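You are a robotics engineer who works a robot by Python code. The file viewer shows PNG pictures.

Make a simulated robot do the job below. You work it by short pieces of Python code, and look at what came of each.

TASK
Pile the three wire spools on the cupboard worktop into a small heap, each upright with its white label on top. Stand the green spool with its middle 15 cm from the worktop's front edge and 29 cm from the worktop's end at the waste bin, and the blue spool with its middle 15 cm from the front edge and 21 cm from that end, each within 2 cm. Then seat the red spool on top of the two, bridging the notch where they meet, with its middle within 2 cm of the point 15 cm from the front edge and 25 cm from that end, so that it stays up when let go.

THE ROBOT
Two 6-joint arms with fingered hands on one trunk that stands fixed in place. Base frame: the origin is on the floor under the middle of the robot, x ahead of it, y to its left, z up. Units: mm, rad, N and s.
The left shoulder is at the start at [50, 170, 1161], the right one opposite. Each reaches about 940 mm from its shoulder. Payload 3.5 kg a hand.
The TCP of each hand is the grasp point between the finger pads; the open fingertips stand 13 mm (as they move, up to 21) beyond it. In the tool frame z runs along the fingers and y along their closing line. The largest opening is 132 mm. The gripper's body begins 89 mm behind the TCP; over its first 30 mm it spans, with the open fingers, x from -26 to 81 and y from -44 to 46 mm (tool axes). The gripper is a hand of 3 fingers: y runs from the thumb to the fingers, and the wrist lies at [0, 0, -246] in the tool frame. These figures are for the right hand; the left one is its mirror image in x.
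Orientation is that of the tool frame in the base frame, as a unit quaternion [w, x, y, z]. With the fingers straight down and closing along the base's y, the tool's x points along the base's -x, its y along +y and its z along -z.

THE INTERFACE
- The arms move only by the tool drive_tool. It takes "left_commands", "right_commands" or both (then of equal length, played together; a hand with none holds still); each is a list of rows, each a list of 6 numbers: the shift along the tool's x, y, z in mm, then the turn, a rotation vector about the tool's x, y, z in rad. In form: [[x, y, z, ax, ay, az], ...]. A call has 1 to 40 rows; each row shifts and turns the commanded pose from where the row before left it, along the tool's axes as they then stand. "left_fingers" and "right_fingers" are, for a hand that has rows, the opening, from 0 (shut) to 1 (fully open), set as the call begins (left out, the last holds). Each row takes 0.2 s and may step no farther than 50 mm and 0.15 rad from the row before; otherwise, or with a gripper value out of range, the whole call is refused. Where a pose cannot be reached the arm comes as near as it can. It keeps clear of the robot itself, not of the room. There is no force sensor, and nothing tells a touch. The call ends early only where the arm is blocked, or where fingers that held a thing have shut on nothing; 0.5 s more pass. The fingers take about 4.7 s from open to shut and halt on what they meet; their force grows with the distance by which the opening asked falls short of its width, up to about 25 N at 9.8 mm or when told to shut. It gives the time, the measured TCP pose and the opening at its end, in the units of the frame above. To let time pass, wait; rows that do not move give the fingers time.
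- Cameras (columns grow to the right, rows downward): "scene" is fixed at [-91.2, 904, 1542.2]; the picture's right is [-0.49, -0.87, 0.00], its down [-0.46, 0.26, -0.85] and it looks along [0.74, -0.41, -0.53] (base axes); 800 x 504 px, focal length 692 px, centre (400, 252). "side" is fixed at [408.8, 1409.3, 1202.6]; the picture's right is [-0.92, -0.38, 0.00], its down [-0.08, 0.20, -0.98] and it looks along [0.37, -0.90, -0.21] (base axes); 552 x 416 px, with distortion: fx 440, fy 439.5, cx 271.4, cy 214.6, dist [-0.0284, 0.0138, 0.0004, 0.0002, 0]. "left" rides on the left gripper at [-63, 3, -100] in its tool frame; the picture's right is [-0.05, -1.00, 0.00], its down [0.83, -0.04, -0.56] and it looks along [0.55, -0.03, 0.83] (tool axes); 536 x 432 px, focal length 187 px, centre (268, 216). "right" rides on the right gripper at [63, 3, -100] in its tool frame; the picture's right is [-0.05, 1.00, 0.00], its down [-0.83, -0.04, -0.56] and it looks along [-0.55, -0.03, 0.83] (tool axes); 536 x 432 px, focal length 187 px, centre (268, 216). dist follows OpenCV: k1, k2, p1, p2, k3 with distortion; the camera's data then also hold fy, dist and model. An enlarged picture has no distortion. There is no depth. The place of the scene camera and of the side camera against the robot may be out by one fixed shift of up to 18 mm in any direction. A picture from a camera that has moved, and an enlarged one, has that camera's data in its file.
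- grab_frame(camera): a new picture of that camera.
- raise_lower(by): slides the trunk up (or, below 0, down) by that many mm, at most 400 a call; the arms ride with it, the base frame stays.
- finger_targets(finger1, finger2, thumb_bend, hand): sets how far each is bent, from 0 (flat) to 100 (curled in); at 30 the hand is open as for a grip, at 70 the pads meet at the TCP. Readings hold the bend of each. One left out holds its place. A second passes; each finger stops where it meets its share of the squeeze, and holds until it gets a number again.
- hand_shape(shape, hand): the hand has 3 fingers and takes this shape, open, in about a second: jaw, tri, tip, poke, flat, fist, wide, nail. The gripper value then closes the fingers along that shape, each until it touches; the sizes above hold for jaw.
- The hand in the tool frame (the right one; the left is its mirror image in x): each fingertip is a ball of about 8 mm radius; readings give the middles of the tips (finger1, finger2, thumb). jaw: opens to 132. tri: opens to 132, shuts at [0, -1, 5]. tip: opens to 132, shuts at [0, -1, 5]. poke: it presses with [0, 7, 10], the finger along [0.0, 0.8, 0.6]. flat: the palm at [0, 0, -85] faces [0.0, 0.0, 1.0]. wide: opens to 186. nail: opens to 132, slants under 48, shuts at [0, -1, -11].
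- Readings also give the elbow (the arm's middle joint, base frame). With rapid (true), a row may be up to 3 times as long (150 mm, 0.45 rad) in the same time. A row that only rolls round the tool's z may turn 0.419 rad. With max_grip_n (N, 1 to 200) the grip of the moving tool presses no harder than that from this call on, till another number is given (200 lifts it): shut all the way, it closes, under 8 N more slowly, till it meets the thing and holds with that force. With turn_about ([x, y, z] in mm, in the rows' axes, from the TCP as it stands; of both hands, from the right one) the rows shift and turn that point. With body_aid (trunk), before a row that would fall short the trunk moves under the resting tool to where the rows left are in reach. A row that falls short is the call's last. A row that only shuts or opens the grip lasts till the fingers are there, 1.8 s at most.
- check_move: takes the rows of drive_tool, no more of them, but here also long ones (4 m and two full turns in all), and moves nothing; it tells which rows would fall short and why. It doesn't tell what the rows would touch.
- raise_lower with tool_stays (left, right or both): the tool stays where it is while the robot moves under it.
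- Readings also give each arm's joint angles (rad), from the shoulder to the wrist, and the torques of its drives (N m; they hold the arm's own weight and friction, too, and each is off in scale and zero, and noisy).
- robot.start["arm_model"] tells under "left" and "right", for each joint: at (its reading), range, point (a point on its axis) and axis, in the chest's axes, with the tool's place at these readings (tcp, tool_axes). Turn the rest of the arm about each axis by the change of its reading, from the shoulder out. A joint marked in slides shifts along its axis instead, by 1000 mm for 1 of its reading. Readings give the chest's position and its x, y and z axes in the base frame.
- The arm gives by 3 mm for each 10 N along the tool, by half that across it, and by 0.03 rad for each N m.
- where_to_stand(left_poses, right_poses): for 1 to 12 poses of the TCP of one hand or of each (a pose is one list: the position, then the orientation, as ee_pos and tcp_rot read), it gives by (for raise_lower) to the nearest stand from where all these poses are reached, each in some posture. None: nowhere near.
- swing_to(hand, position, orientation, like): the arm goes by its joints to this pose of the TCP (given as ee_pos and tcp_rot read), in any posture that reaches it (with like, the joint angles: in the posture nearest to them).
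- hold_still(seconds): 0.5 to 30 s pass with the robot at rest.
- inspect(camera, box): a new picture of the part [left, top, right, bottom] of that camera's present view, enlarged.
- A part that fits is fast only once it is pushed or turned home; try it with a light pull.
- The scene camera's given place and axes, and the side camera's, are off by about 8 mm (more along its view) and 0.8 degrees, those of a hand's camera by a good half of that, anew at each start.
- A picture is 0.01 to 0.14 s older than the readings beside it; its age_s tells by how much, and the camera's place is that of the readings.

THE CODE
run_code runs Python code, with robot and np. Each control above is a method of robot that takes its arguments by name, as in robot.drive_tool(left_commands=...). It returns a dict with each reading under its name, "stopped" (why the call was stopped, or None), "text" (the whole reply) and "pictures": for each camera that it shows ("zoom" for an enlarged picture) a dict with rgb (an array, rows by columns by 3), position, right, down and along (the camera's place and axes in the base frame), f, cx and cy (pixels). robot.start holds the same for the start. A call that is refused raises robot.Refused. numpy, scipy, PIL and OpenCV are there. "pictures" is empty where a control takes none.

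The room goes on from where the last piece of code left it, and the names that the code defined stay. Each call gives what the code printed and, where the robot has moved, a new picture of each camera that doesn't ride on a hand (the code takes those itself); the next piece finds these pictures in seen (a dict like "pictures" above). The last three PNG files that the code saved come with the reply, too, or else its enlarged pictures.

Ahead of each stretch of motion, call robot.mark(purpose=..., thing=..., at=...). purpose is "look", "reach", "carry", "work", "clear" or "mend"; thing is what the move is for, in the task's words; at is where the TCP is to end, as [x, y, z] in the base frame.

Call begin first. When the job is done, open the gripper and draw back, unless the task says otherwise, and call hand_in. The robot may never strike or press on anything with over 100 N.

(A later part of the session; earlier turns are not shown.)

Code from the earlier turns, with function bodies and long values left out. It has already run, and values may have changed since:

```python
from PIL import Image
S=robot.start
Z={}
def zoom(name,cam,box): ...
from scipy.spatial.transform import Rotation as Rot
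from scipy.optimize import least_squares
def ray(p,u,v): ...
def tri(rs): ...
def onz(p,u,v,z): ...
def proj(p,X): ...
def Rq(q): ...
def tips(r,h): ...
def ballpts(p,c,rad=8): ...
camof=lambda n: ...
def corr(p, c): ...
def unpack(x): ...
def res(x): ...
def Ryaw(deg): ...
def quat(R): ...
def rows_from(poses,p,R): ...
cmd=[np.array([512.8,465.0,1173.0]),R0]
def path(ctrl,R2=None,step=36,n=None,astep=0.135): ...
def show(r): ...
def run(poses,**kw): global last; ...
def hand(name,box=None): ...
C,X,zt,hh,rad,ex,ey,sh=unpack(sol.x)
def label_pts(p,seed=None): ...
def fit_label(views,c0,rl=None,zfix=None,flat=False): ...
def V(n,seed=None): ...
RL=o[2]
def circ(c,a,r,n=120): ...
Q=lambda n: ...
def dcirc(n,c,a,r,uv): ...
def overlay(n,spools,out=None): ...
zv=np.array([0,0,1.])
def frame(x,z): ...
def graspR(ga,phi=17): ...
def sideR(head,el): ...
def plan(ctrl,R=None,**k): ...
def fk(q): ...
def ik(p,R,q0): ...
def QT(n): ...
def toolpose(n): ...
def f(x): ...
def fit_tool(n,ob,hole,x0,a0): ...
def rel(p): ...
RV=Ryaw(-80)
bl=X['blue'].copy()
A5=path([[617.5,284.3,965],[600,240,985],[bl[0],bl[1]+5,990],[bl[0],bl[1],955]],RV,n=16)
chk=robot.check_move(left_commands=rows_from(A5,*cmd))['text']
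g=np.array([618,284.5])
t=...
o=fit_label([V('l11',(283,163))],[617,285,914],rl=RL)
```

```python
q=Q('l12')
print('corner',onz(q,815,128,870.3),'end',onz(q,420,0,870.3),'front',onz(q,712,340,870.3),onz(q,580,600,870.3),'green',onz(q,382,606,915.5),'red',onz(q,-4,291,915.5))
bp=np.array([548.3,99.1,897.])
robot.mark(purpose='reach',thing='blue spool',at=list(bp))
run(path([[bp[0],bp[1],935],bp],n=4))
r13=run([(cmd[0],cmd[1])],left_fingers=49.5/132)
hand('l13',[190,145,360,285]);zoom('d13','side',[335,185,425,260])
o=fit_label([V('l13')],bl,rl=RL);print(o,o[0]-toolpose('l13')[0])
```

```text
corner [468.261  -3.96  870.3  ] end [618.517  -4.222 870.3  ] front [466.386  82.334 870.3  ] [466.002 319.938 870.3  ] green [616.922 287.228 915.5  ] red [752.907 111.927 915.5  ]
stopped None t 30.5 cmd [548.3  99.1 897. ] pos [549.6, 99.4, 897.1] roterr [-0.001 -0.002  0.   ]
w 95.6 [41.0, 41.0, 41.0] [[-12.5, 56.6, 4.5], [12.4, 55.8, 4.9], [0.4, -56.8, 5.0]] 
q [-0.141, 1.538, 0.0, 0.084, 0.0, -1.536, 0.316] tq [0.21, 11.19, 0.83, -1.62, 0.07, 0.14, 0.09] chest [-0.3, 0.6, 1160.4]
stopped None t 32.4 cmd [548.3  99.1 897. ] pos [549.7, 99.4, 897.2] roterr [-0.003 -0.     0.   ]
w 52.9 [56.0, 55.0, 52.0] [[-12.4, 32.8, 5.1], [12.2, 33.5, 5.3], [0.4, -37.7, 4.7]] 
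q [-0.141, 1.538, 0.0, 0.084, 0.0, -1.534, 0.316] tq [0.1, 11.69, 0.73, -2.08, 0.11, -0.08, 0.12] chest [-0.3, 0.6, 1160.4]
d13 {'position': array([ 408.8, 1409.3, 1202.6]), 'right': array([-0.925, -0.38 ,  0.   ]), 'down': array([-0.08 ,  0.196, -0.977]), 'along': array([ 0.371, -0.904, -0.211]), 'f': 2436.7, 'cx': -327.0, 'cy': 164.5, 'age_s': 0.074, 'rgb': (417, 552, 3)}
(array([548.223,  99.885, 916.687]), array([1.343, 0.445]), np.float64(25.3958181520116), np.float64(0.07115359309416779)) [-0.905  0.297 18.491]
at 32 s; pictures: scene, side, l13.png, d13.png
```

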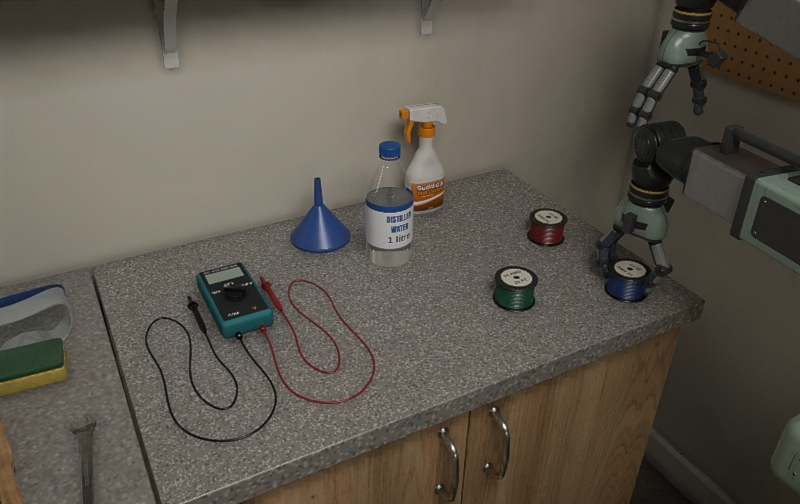

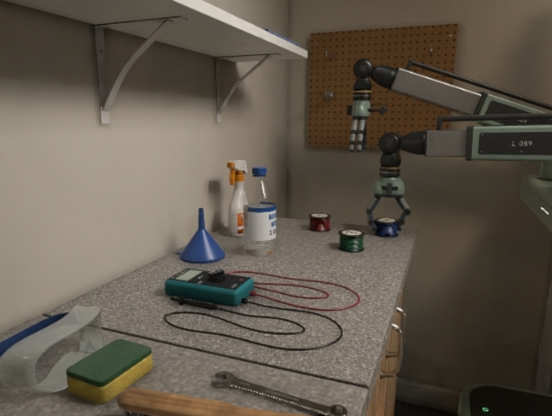

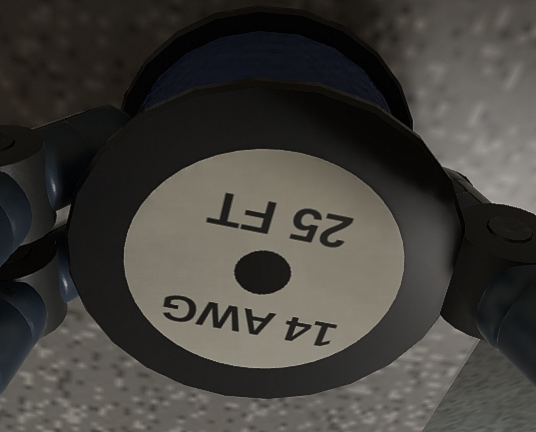

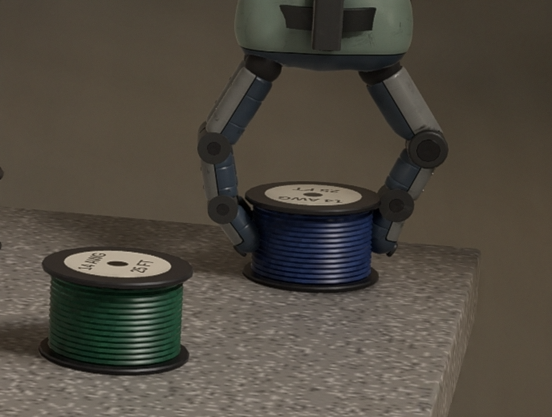

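```python
tb=np.array([617.5,206.8,896.6])
robot.mark(purpose='carry',thing='blue spool',at=list(tb))
r14=run(path([bp+[0,0,18],(bp+tb)/2+[0,0,20],tb+[0,0,18],tb+[0,0,2.5]],n=12)+[(tb,RV)])
hand('l14');hand('l14b',[190,145,360,285]);zoom('d14','side',[320,195,410,265])
o=fit_label([V('l14b')],tb+[0,0,18],rl=RL);print(o,rel(o[0]),o[0]-toolpose('l14')[0])
```

```text
stopped None t 35.5 cmd [617.5 206.8 896.6] pos [618.2, 208.2, 897.5] roterr [-0.003 -0.     0.   ]
w 53.3 [56.0, 55.0, 52.0] [[-12.4, 32.8, 5.1], [12.2, 33.5, 5.3], [0.4, -37.7, 4.7]] 
q [0.066, 1.543, 0.0, 0.15, 0.002, -1.538, 0.11] tq [0.28, 12.69, 0.82, -1.71, 0.02, -0.02, 0.1] chest [-0.2, 0.7, 1160.4]
d14 {'position': array([ 408.8, 1409.3, 1202.6]), 'right': array([-0.925, -0.38 ,  0.   ]), 'down': array([-0.08 ,  0.196, -0.977]), 'along': array([ 0.371, -0.904, -0.211]), 'f': 2612.5, 'cx': -281.2, 'cy': 116.7, 'age_s': 0.103, 'rgb': (417, 552, 3)}
(array([617.541, 208.514, 916.838]), array([1.993, 1.084]), np.float64(25.395782613507507), np.float64(0.23488389340781976)) (150.5, 213.2, 48.0) [-1.13   0.465 18.442]
at 35 s; pictures: scene, side, l14.png, l14b.png, d14.png
```

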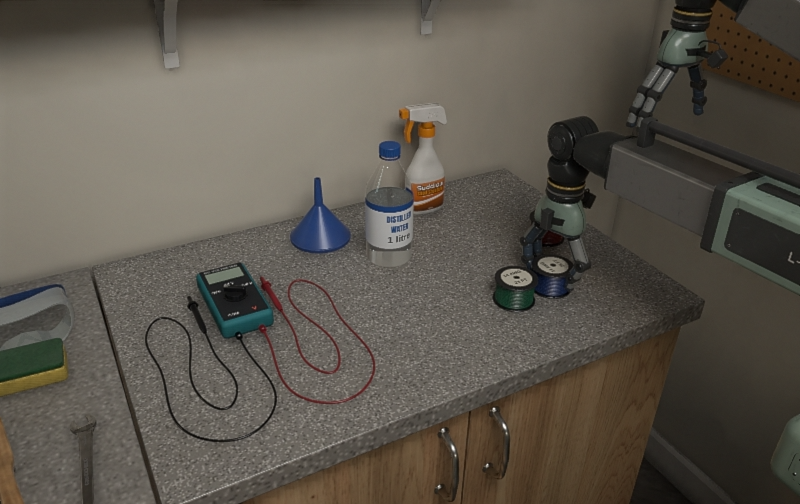

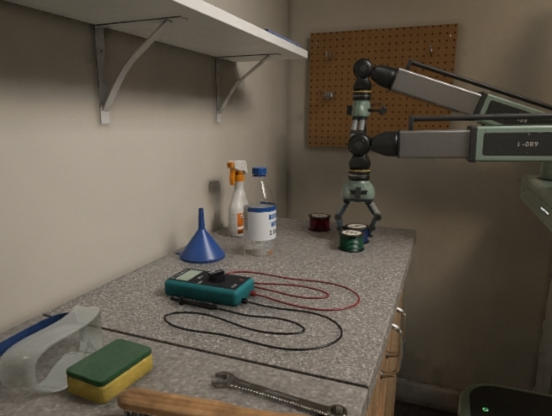

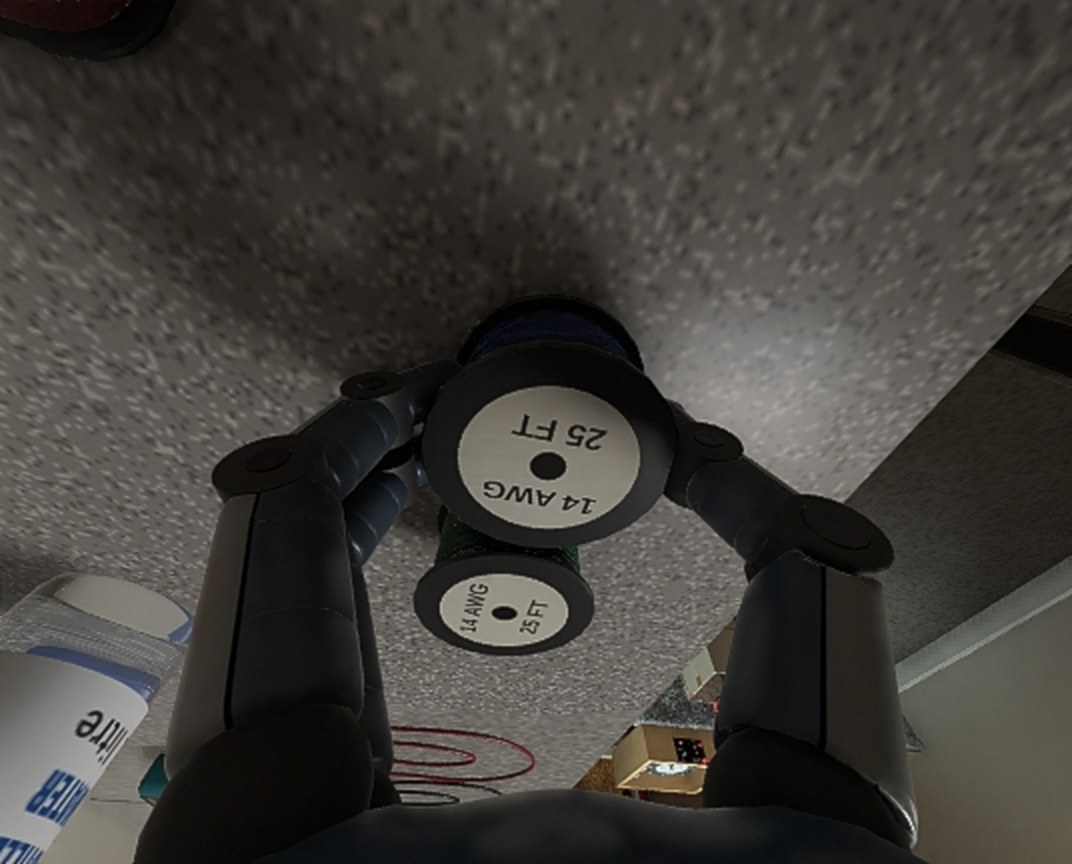

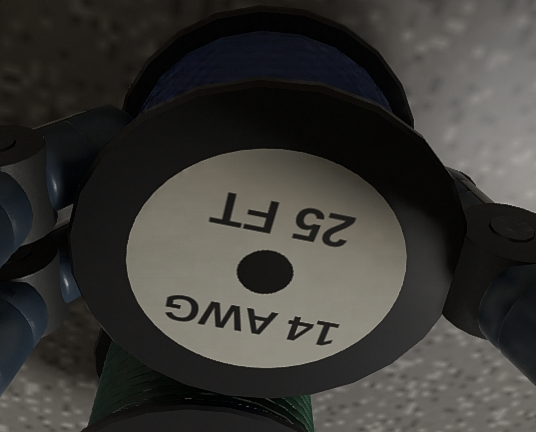

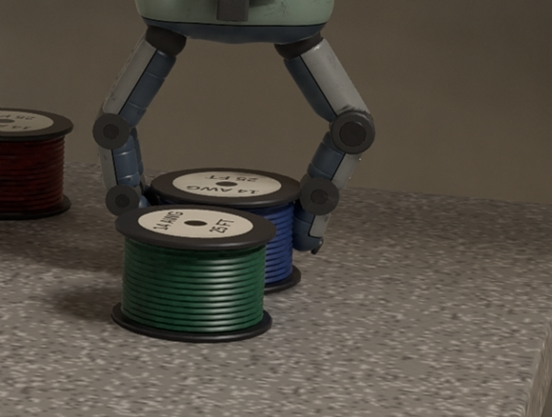

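```python
rd=np.array([753.3,109.3,915])
d=np.array([rd[0]-50,rd[1]-170,0]);d/=np.linalg.norm(d)
RR=Rot.from_rotvec(np.radians(3.5)*np.cross(d,zv))*RV
A6=path([tb+[0,0,72],[685,158,978],[rd[0],rd[1],975],[rd[0],rd[1],950]],RR,n=11)
chk=robot.check_move(left_commands=rows_from(A6+[(rd+[0,0,-18],RR),(rd+[0,0,45],RR)],*cmd))['text'];print(chk)
for p,R in A6[:5]: print(p.round(0))
if chk.startswith('every'):
    robot.mark(purpose='clear',thing='blue spool',at=[620,205,950])
    r15=run([(cmd[0],cmd[1])],left_fingers=0.73)
    hand('l15b',[190,145,360,340])
    robot.mark(purpose='reach',thing='red spool',at=[float(rd[0]),float(rd[1]),897])
    r16=run(A6)
    hand('l16');hand('l16r',[200,120,340,235])
    o=fit_label([V('l16r')],rd,rl=RL);print(o,o[0]-toolpose('l16')[0])
```

```text
every row is in reach
left fingertips at the last pose, as now bent (base frame): [[789.0, 103.0, 957.0], [786.0, 127.0, 957.0], [718.0, 103.0, 954.0]]
[618. 207. 905.]
[619. 206. 922.]
[623. 203. 943.]
[635. 194. 965.]
[657. 179. 974.]
stopped None t 36.8 cmd [617.5 206.8 896.6] pos [618.6, 208.0, 896.7] roterr [-0.001 -0.002  0.   ]
w 96.5 [41.0, 41.0, 41.0] [[-12.2, 55.4, 5.3], [12.3, 55.4, 5.9], [0.6, -57.7, 4.2]] 
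q [0.066, 1.541, 0.0, 0.15, 0.002, -1.538, 0.11] tq [0.15, 13.52, 0.77, -1.48, 0.09, 0.06, 0.11] chest [-0.2, 0.7, 1160.4]
stopped None t 39.5 cmd [753.3 109.3 950. ] pos [756.2, 110.6, 951.2] roterr [ 0.002  0.004 -0.004]
w 96.9 [41.0, 41.0, 41.0] [[-12.2, 55.4, 5.3], [12.3, 55.4, 5.9], [0.6, -57.7, 4.2]] 
q [-0.086, 1.623, 0.0, 0.274, 0.0, -1.564, 0.264] tq [0.55, 15.88, 0.73, 0.72, 0.18, 0.18, 0.07] chest [-0.1, 0.6, 1160.4]
(array([753.014, 109.473, 915.327]), array([-0.016,  0.164]), np.float64(25.39581939677632), np.float64(0.05980453083070275)) [ -1.212  -1.433 -35.03 ]
at 39 s; pictures: scene, side, l15b.png, l16.png, l16r.png
```

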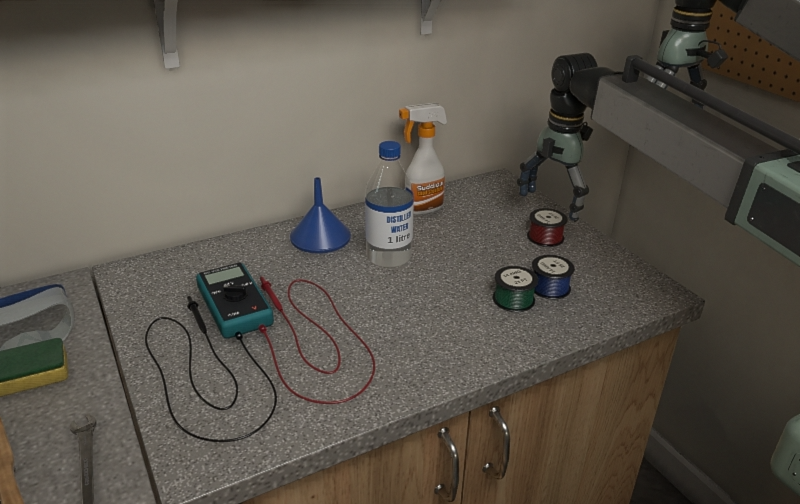

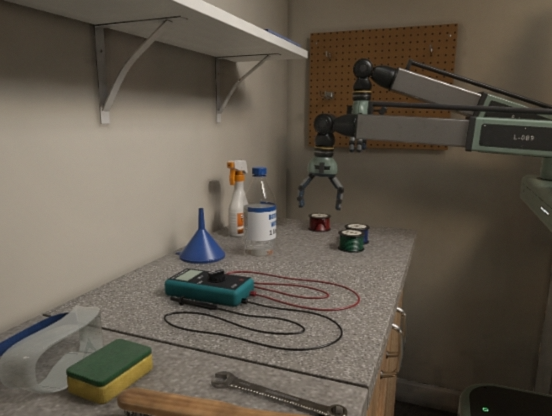

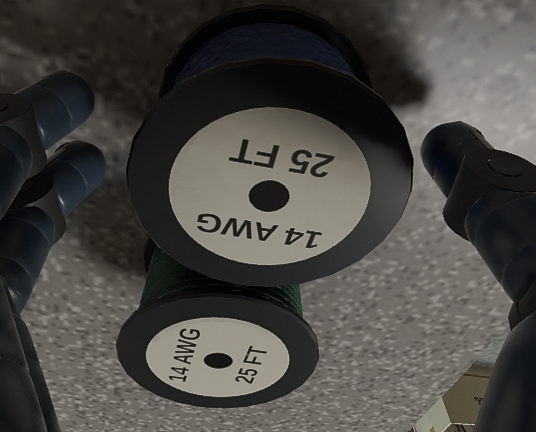

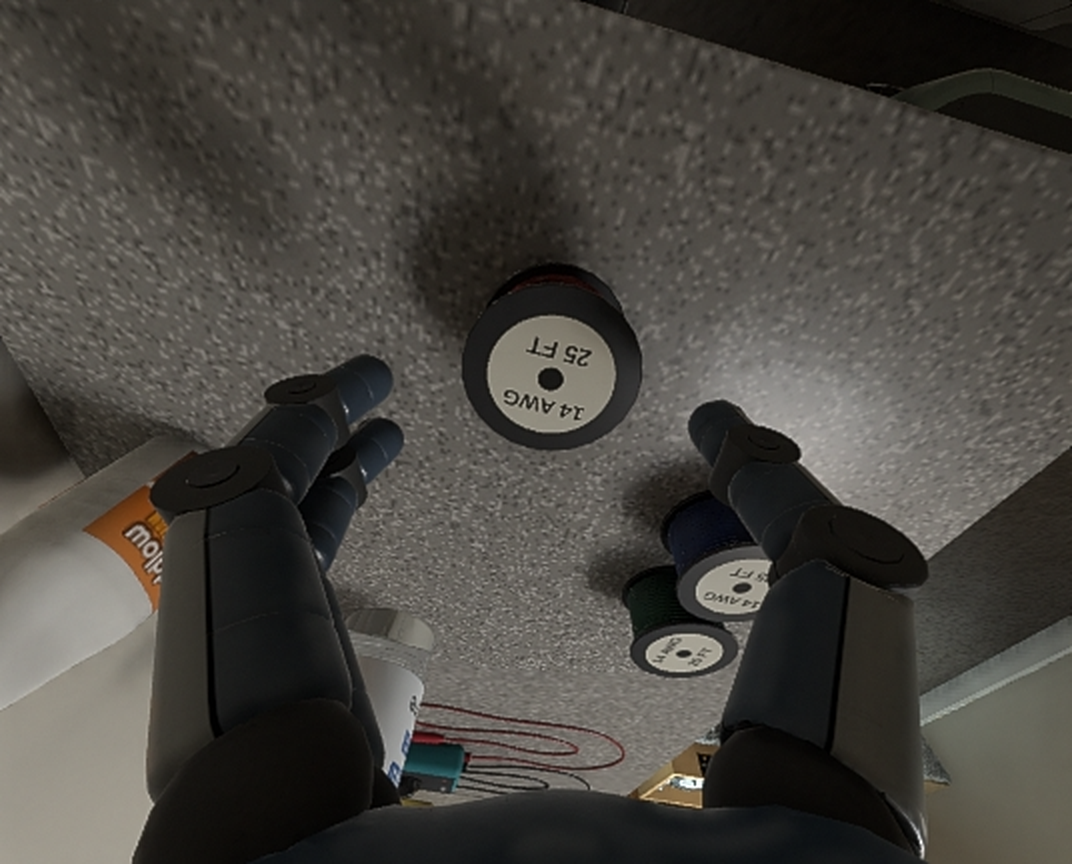

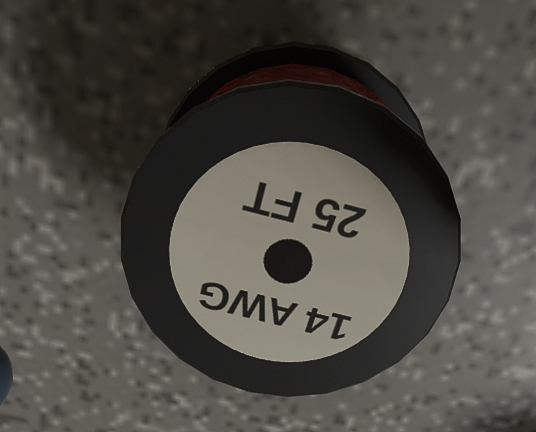

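```python
rp=np.array([753.5,108.1,897.])
robot.mark(purpose='reach',thing='red spool',at=list(rp))
run(path([[rp[0],rp[1],930],rp],n=4))
r17=run([(cmd[0],cmd[1])],left_fingers=49.5/132)
hand('l17',[190,145,360,285]);zoom('d17','side',[280,180,380,260])
o=fit_label([V('l17')],rd,rl=RL);print(o,o[0]-toolpose('l17')[0])
tp=toolpose('l15b')[0]
ob_=fit_label([V('l15b',(269,197))],[617,208,915],rl=RL);og_=fit_label([V('l15b',(217,360))],[617,287,915],rl=RL)
print(ob_,og_,tp)
print('in cmd frame',ob_[0]-tp+tb,og_[0]-tp+tb)
q=Q('l16');print(onz(q,742,588,915.3),onz(q,684,654,915.3),'end',onz(q,580,0,870),onz(q,1071,154,870),'front',onz(q,1071,444,870))
```

```text
stopped None t 40.7 cmd [753.5 108.1 897. ] pos [756.2, 108.7, 897.8] roterr [-0.001  0.001 -0.004]
w 96.9 [41.0, 41.0, 41.0] [[-12.2, 55.4, 5.3], [12.3, 55.4, 5.9], [0.6, -57.7, 4.2]] 
q [-0.087, 1.546, 0.0, 0.274, 0.0, -1.487, 0.265] tq [0.07, 15.89, 0.76, -1.41, 0.09, 0.19, 0.12] chest [0.0, 0.6, 1160.4]
stopped None t 42.5 cmd [753.5 108.1 897. ] pos [756.1, 108.6, 897.4] roterr [-0.001  0.001 -0.004]
w 53.0 [56.0, 55.0, 52.0] [[-11.6, 32.8, 4.7], [11.6, 32.8, 4.8], [-0.1, -37.5, 3.8]] 
q [-0.087, 1.546, 0.0, 0.274, 0.0, -1.485, 0.265] tq [0.25, 17.08, 0.81, -1.31, 0.04, 0.06, 0.11] chest [0.0, 0.6, 1160.4]
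d17 {'position': array([ 408.8, 1409.3, 1202.6]), 'right': array([-0.925, -0.38 ,  0.   ]), 'down': array([-0.08 ,  0.196, -0.977]), 'along': array([ 0.371, -0.904, -0.211]), 'f': 2287.9, 'cx': -29.3, 'cy': 180.4, 'age_s': 0.078, 'rgb': (417, 552, 3)}
(array([754.254, 109.109, 915.265]), array([0.304, 0.231]), np.float64(25.39581862745201), np.float64(0.06587740975426651)) [-1.373  0.355 18.748]
(array([617.978, 208.302, 914.172]), array([0.346, 0.52 ]), np.float64(25.395815253949618), np.float64(0.11239380344175746)) (array([617.425, 285.491, 914.028]), array([-0.021, -0.084]), np.float64(25.395812731319502), np.float64(0.1648515300388983)) [619.994 208.352 895.131]
in cmd frame [615.484 206.75  915.641] [614.931 283.939 915.497]
[615.729 208.045 915.3  ] [614.804 285.237 915.3  ] end [773.148  -4.738 870.   ] [586.672  -5.136 870.   ] front [468.439  96.857 870.   ]
at 43 s; pictures: scene, side, l17.png, d17.png
```

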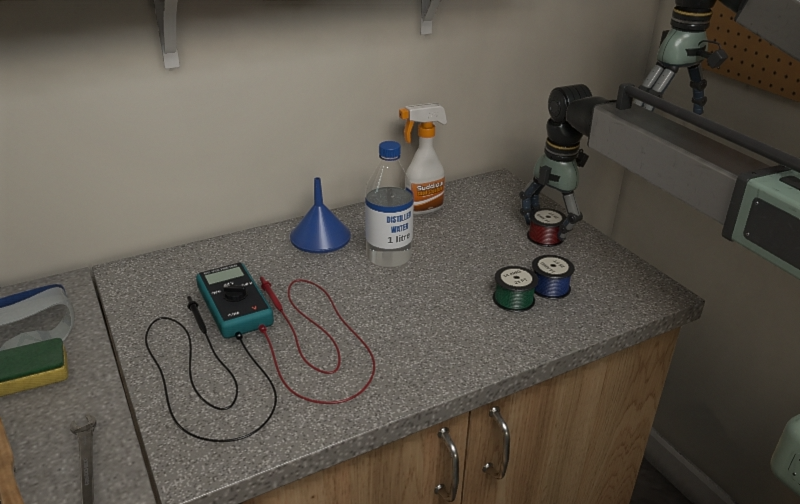

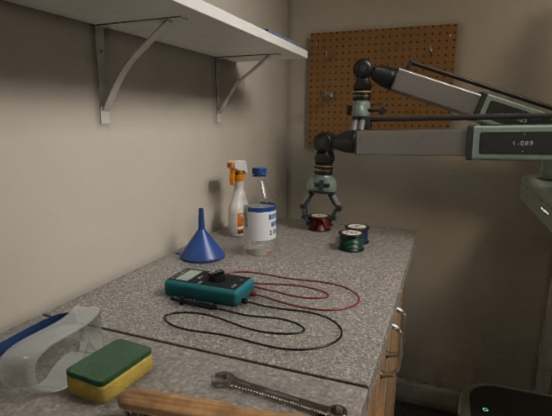

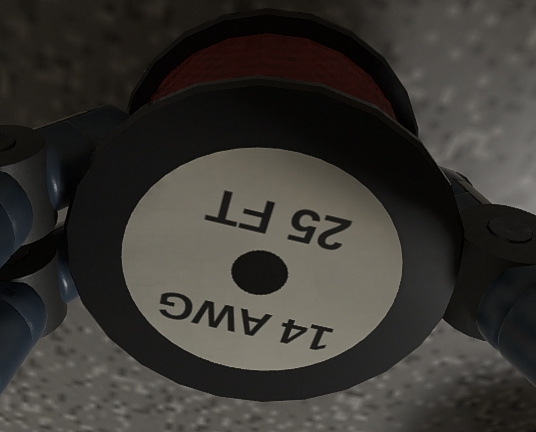

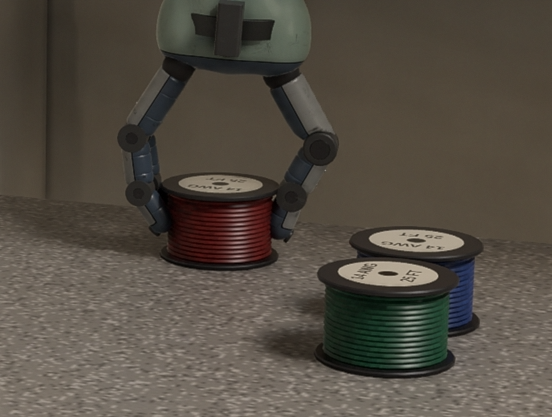

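```python
tr=np.array([616.6,245.0,941.5])
A7=path([rp+[0,0,62],(rp+tr)/2*[1,1,0]+[0,0,974],tr+[0,0,27],tr+[0,0,3]],n=16)+[(tr,RR)]
clear=min(max(min(np.linalg.norm(p[:2]-c) for c in ([616,207],[615,284]))-85,p[2]-942) for p,_ in A7[:-3]);print('clear',clear)
if clear>10:
    robot.mark(purpose='carry',thing='red spool',at=list(tr))
    r18=run(A7)
    hand('l18');hand('l18r',[190,145,360,285]);zoom('d18','side',[305,175,405,265]);zoom('s18','scene',[470,205,600,325])
    Image.fromarray(Z['l18']['rgb']).save('l18.png')
    o=fit_label([V('l18r')],tr+[0,0,18],rl=RL);print(o,rel(o[0]),o[0]-toolpose('l18')[0])
```

```text
clear 16.07664678638298
stopped None t 46.3 cmd [616.6 245.  941.5] pos [619.2, 245.4, 941.9] roterr [-0.001  0.001 -0.004]
w 53.3 [56.0, 55.0, 52.0] [[-12.1, 29.9, 5.2], [11.6, 32.8, 4.8], [-0.3, -38.1, 4.3]] 
q [0.138, 1.62, 0.0, 0.14, 0.014, -1.562, 0.04] tq [-0.17, 12.85, 0.81, 0.69, 0.12, 0.24, 0.12] chest [-0.2, 0.8, 1160.4]
d18 {'position': array([ 408.8, 1409.3, 1202.6]), 'right': array([-0.925, -0.38 ,  0.   ]), 'down': array([-0.08 ,  0.196, -0.977]), 'along': array([ 0.371, -0.904, -0.211]), 'f': 2031.3, 'cx': -110.9, 'cy': 183.6, 'age_s': 0.074, 'rgb': (417, 552, 3)}
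s18 {'position': array([ -91.2,  904. , 1542.2]), 'right': array([-0.486, -0.874,  0.   ]), 'down': array([-0.464,  0.258, -0.847]), 'along': array([ 0.741, -0.411, -0.531]), 'f': 2907.9, 'cx': -167.0, 'cy': 197.4, 'age_s': 0.107, 'rgb': (504, 800, 3)}
(array([616.863, 248.222, 961.065]), array([0.751, 0.463]), np.float64(25.395802053791144), np.float64(0.16611102991134988)) (149.9, 252.9, 92.2) [-1.688  0.394 18.604]
at 46 s; pictures: scene, side, d18.png, s18.png, l18.png
```

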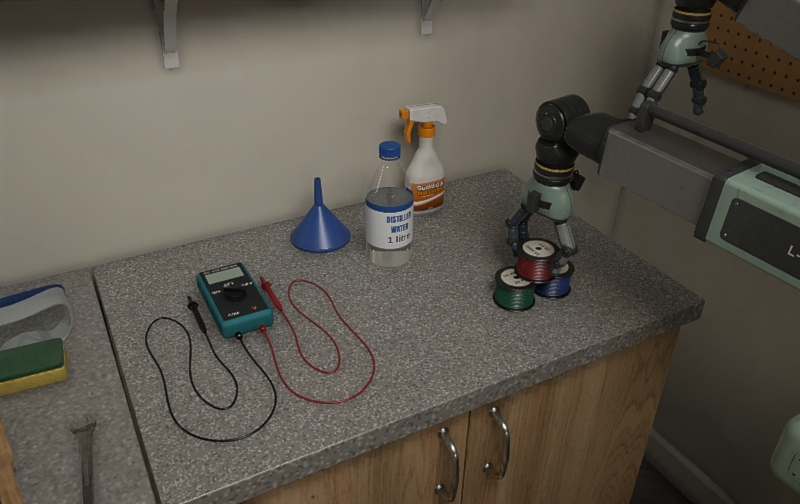

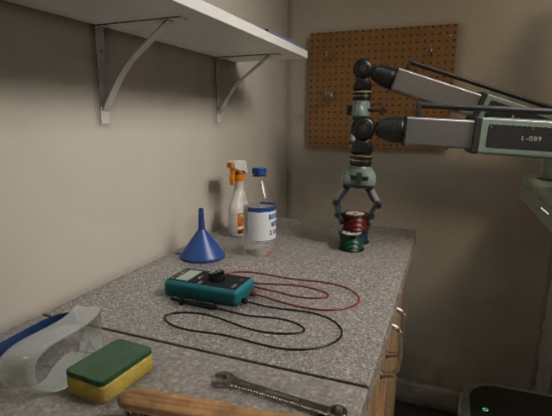

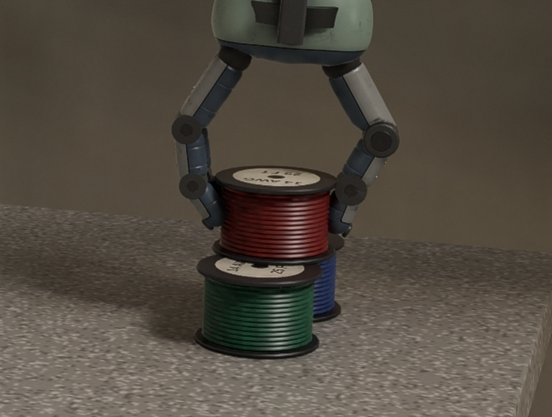

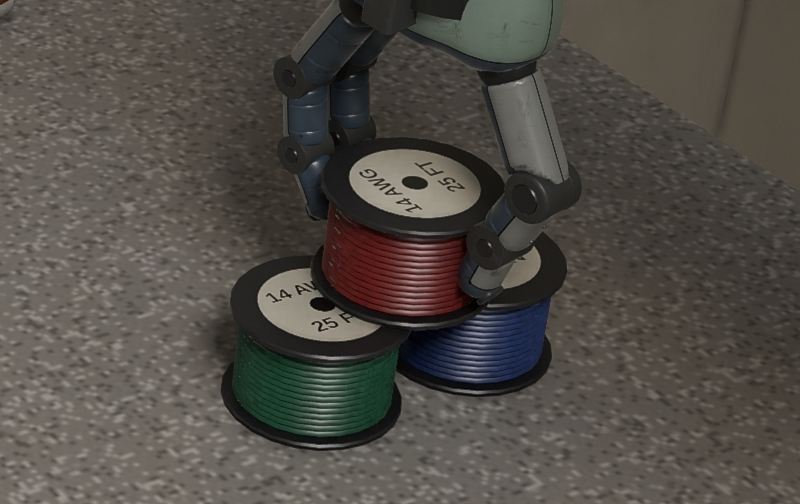

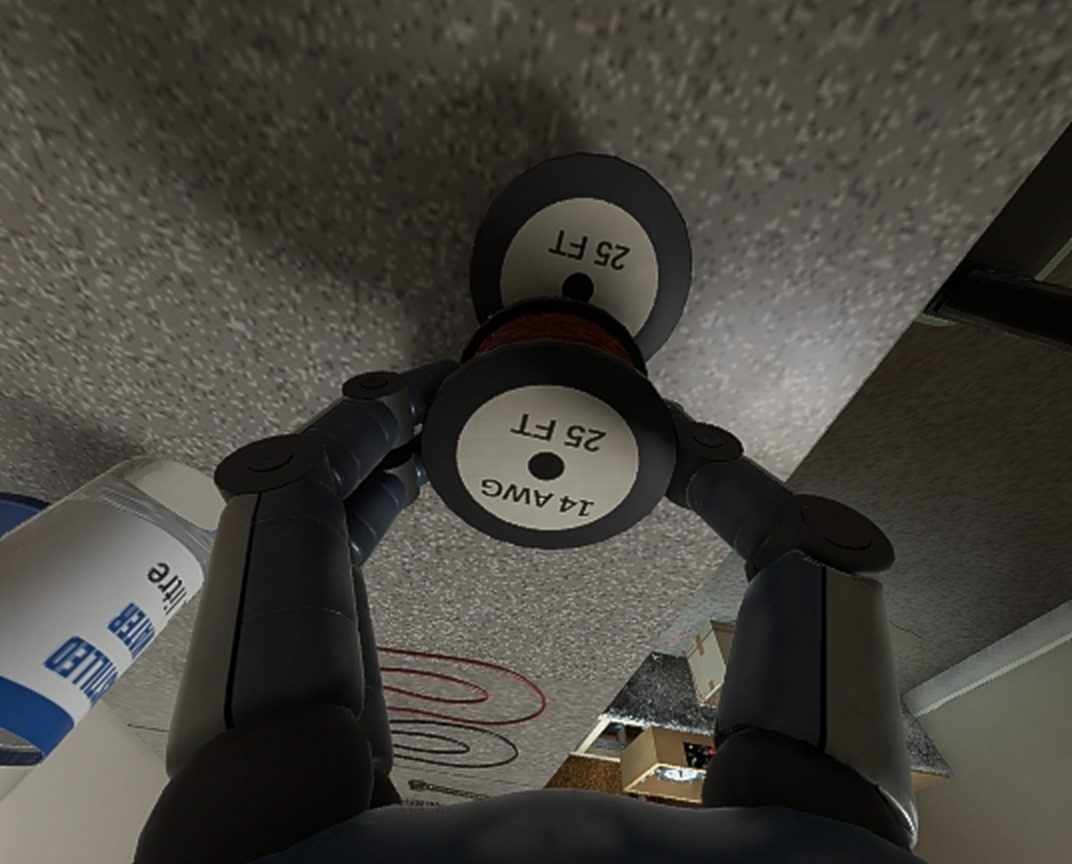

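```python
home=np.array([565,320,1120.])
robot.mark(purpose='clear',thing='red spool',at=list(home))
run([(cmd[0],cmd[1])],left_fingers=0.73)
r19=run(path([tr+[-1,0,125],home],RV,n=8),left_fingers=1.0)
zoom('d19','side',[305,185,405,265]);zoom('s19','scene',[475,220,595,320]);hand('l19')
```

```text
stopped None t 47.7 cmd [616.6 245.  941.5] pos [618.2, 245.6, 941.8] roterr [-0.001  0.001 -0.004]
w 94.4 [41.0, 41.0, 42.0] [[-12.1, 55.4, 5.8], [12.7, 56.2, 4.7], [0.3, -56.9, 3.4]] 
q [0.136, 1.618, 0.0, 0.14, 0.014, -1.56, 0.042] tq [0.25, 13.18, 0.8, 0.73, 0.11, 0.1, 0.12] chest [-0.2, 0.8, 1160.4]
stopped None t 50.1 cmd [ 565.  320. 1120.] pos [566.9, 319.8, 1122.6] roterr [-0.  0.  0.]
w 131.9 [29.0, 30.0, 27.0] [[-12.3, 73.5, 5.5], [10.8, 74.6, 4.7], [0.1, -76.4, 4.1]] 
q [0.281, 1.937, 0.0, 0.155, 0.0, -1.937, -0.106] tq [0.68, 12.12, 0.79, 8.52, 0.03, 0.04, 0.06] chest [-0.3, 0.8, 1160.4]
d19 {'position': array([ 408.8, 1409.3, 1202.6]), 'right': array([-0.925, -0.38 ,  0.   ]), 'down': array([-0.08 ,  0.196, -0.977]), 'along': array([ 0.371, -0.904, -0.211]), 'f': 2285.5, 'cx': -159.3, 'cy': 154.3, 'age_s': 0.086, 'rgb': (417, 552, 3)}
s19 {'position': array([ -91.2,  904. , 1542.2]), 'right': array([-0.486, -0.874,  0.   ]), 'down': array([-0.464,  0.258, -0.847]), 'along': array([ 0.741, -0.411, -0.531]), 'f': 3489.5, 'cx': -280.4, 'cy': 161.3, 'age_s': 0.12, 'rgb': (504, 800, 3)}
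at 50 s; pictures: scene, side, d19.png, s19.png, l19.png
```

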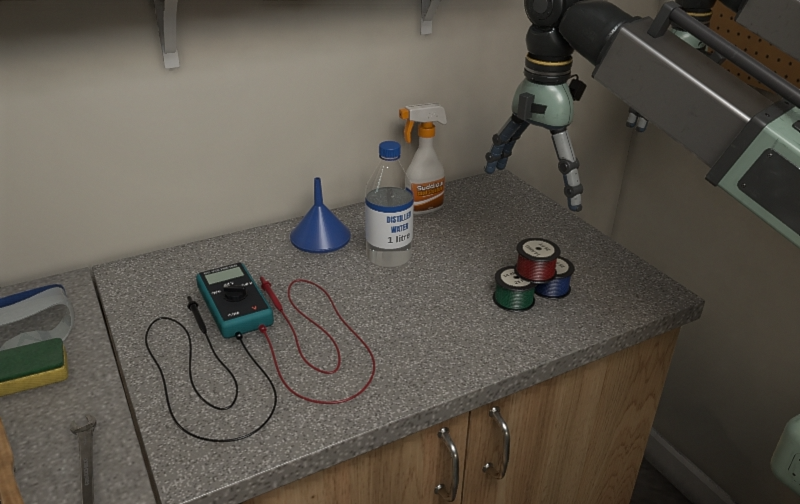

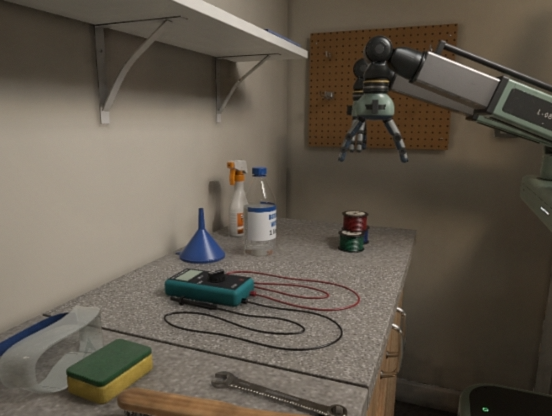

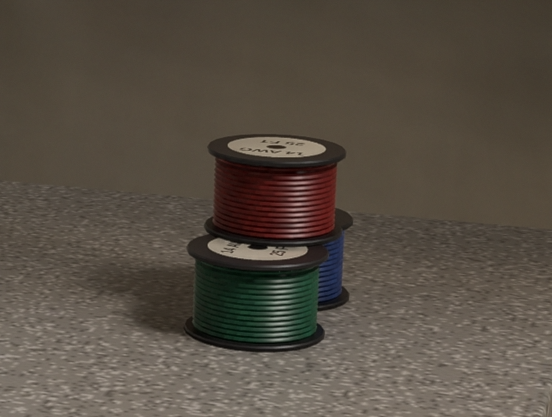

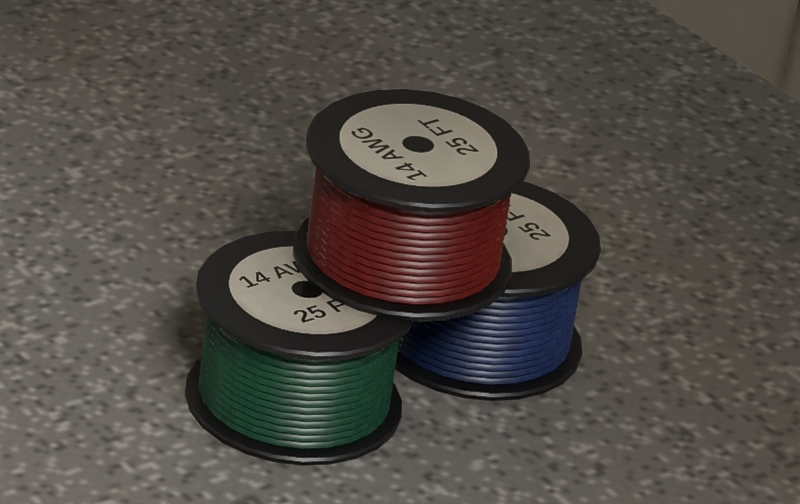

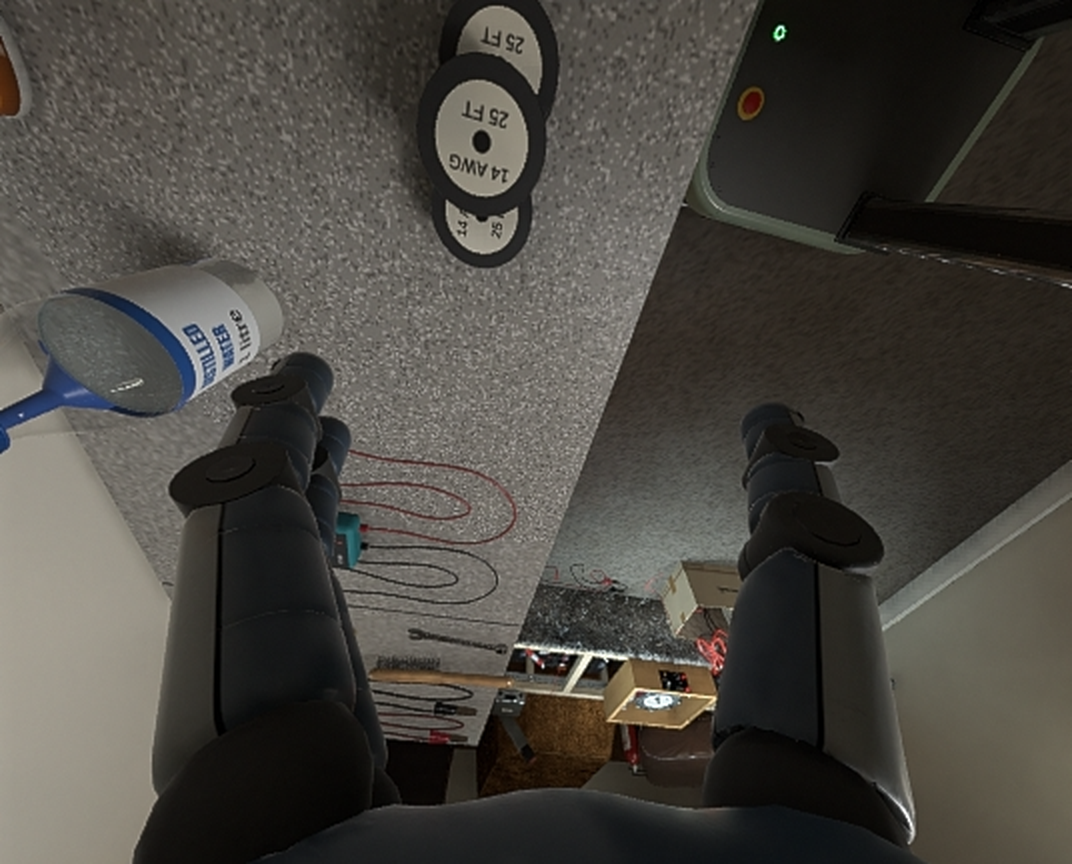

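```python
t=tri([ray(Q('s19'),418,144),ray(Q('d19'),276,147),ray(Q('l19'),481.5,141)]);print('red',rel(t[0]),t[1])
t=tri([ray(Q('s19'),307,289),ray(Q('d19'),258,246),ray(Q('l19'),482,213)]);print('green',rel(t[0]),t[1])
print('blue',rel(onz(Q('l18'),577,288,915.5)))
pts=np.array([onz(Q('s19'),u,v,915)[:2] for u,v in [(600,240),(530,182),(520,292),(575,205)]]+[onz(Q('l19'),u,v,915)[:2] for u,v in [(559,62),(441,45)]])
s=least_squares(lambda c:np.linalg.norm(pts-c,axis=1)-35.7,[617,207]);print('blue now',rel(np.r_[s.x,915]),s.fun)
a=S['pictures']['scene']['rgb'].astype(int);b=seen['scene']['rgb'].astype(int)
Image.fromarray(np.clip(np.abs(a-b)*3,0,255).astype(np.uint8)).save('diff.png')
```

```text
red (150.3, 250.3, 90.5) [0.4, 0.5, 0.7]
green (150.1, 289.0, 45.9) [0.4, 0.4, 0.8]
blue (150.9, 213.5, 46.7)
blue now (149.3, 213.1, 46.2) [-0.261  0.66   0.215 -0.182 -0.133 -0.422]
at 50 s; pictures: diff.png
```

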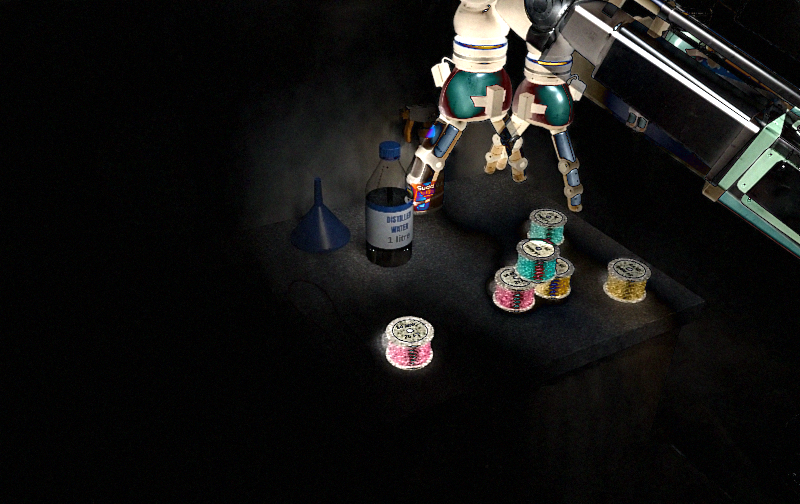

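Request:
hand_in()

```text
Handed in.
```

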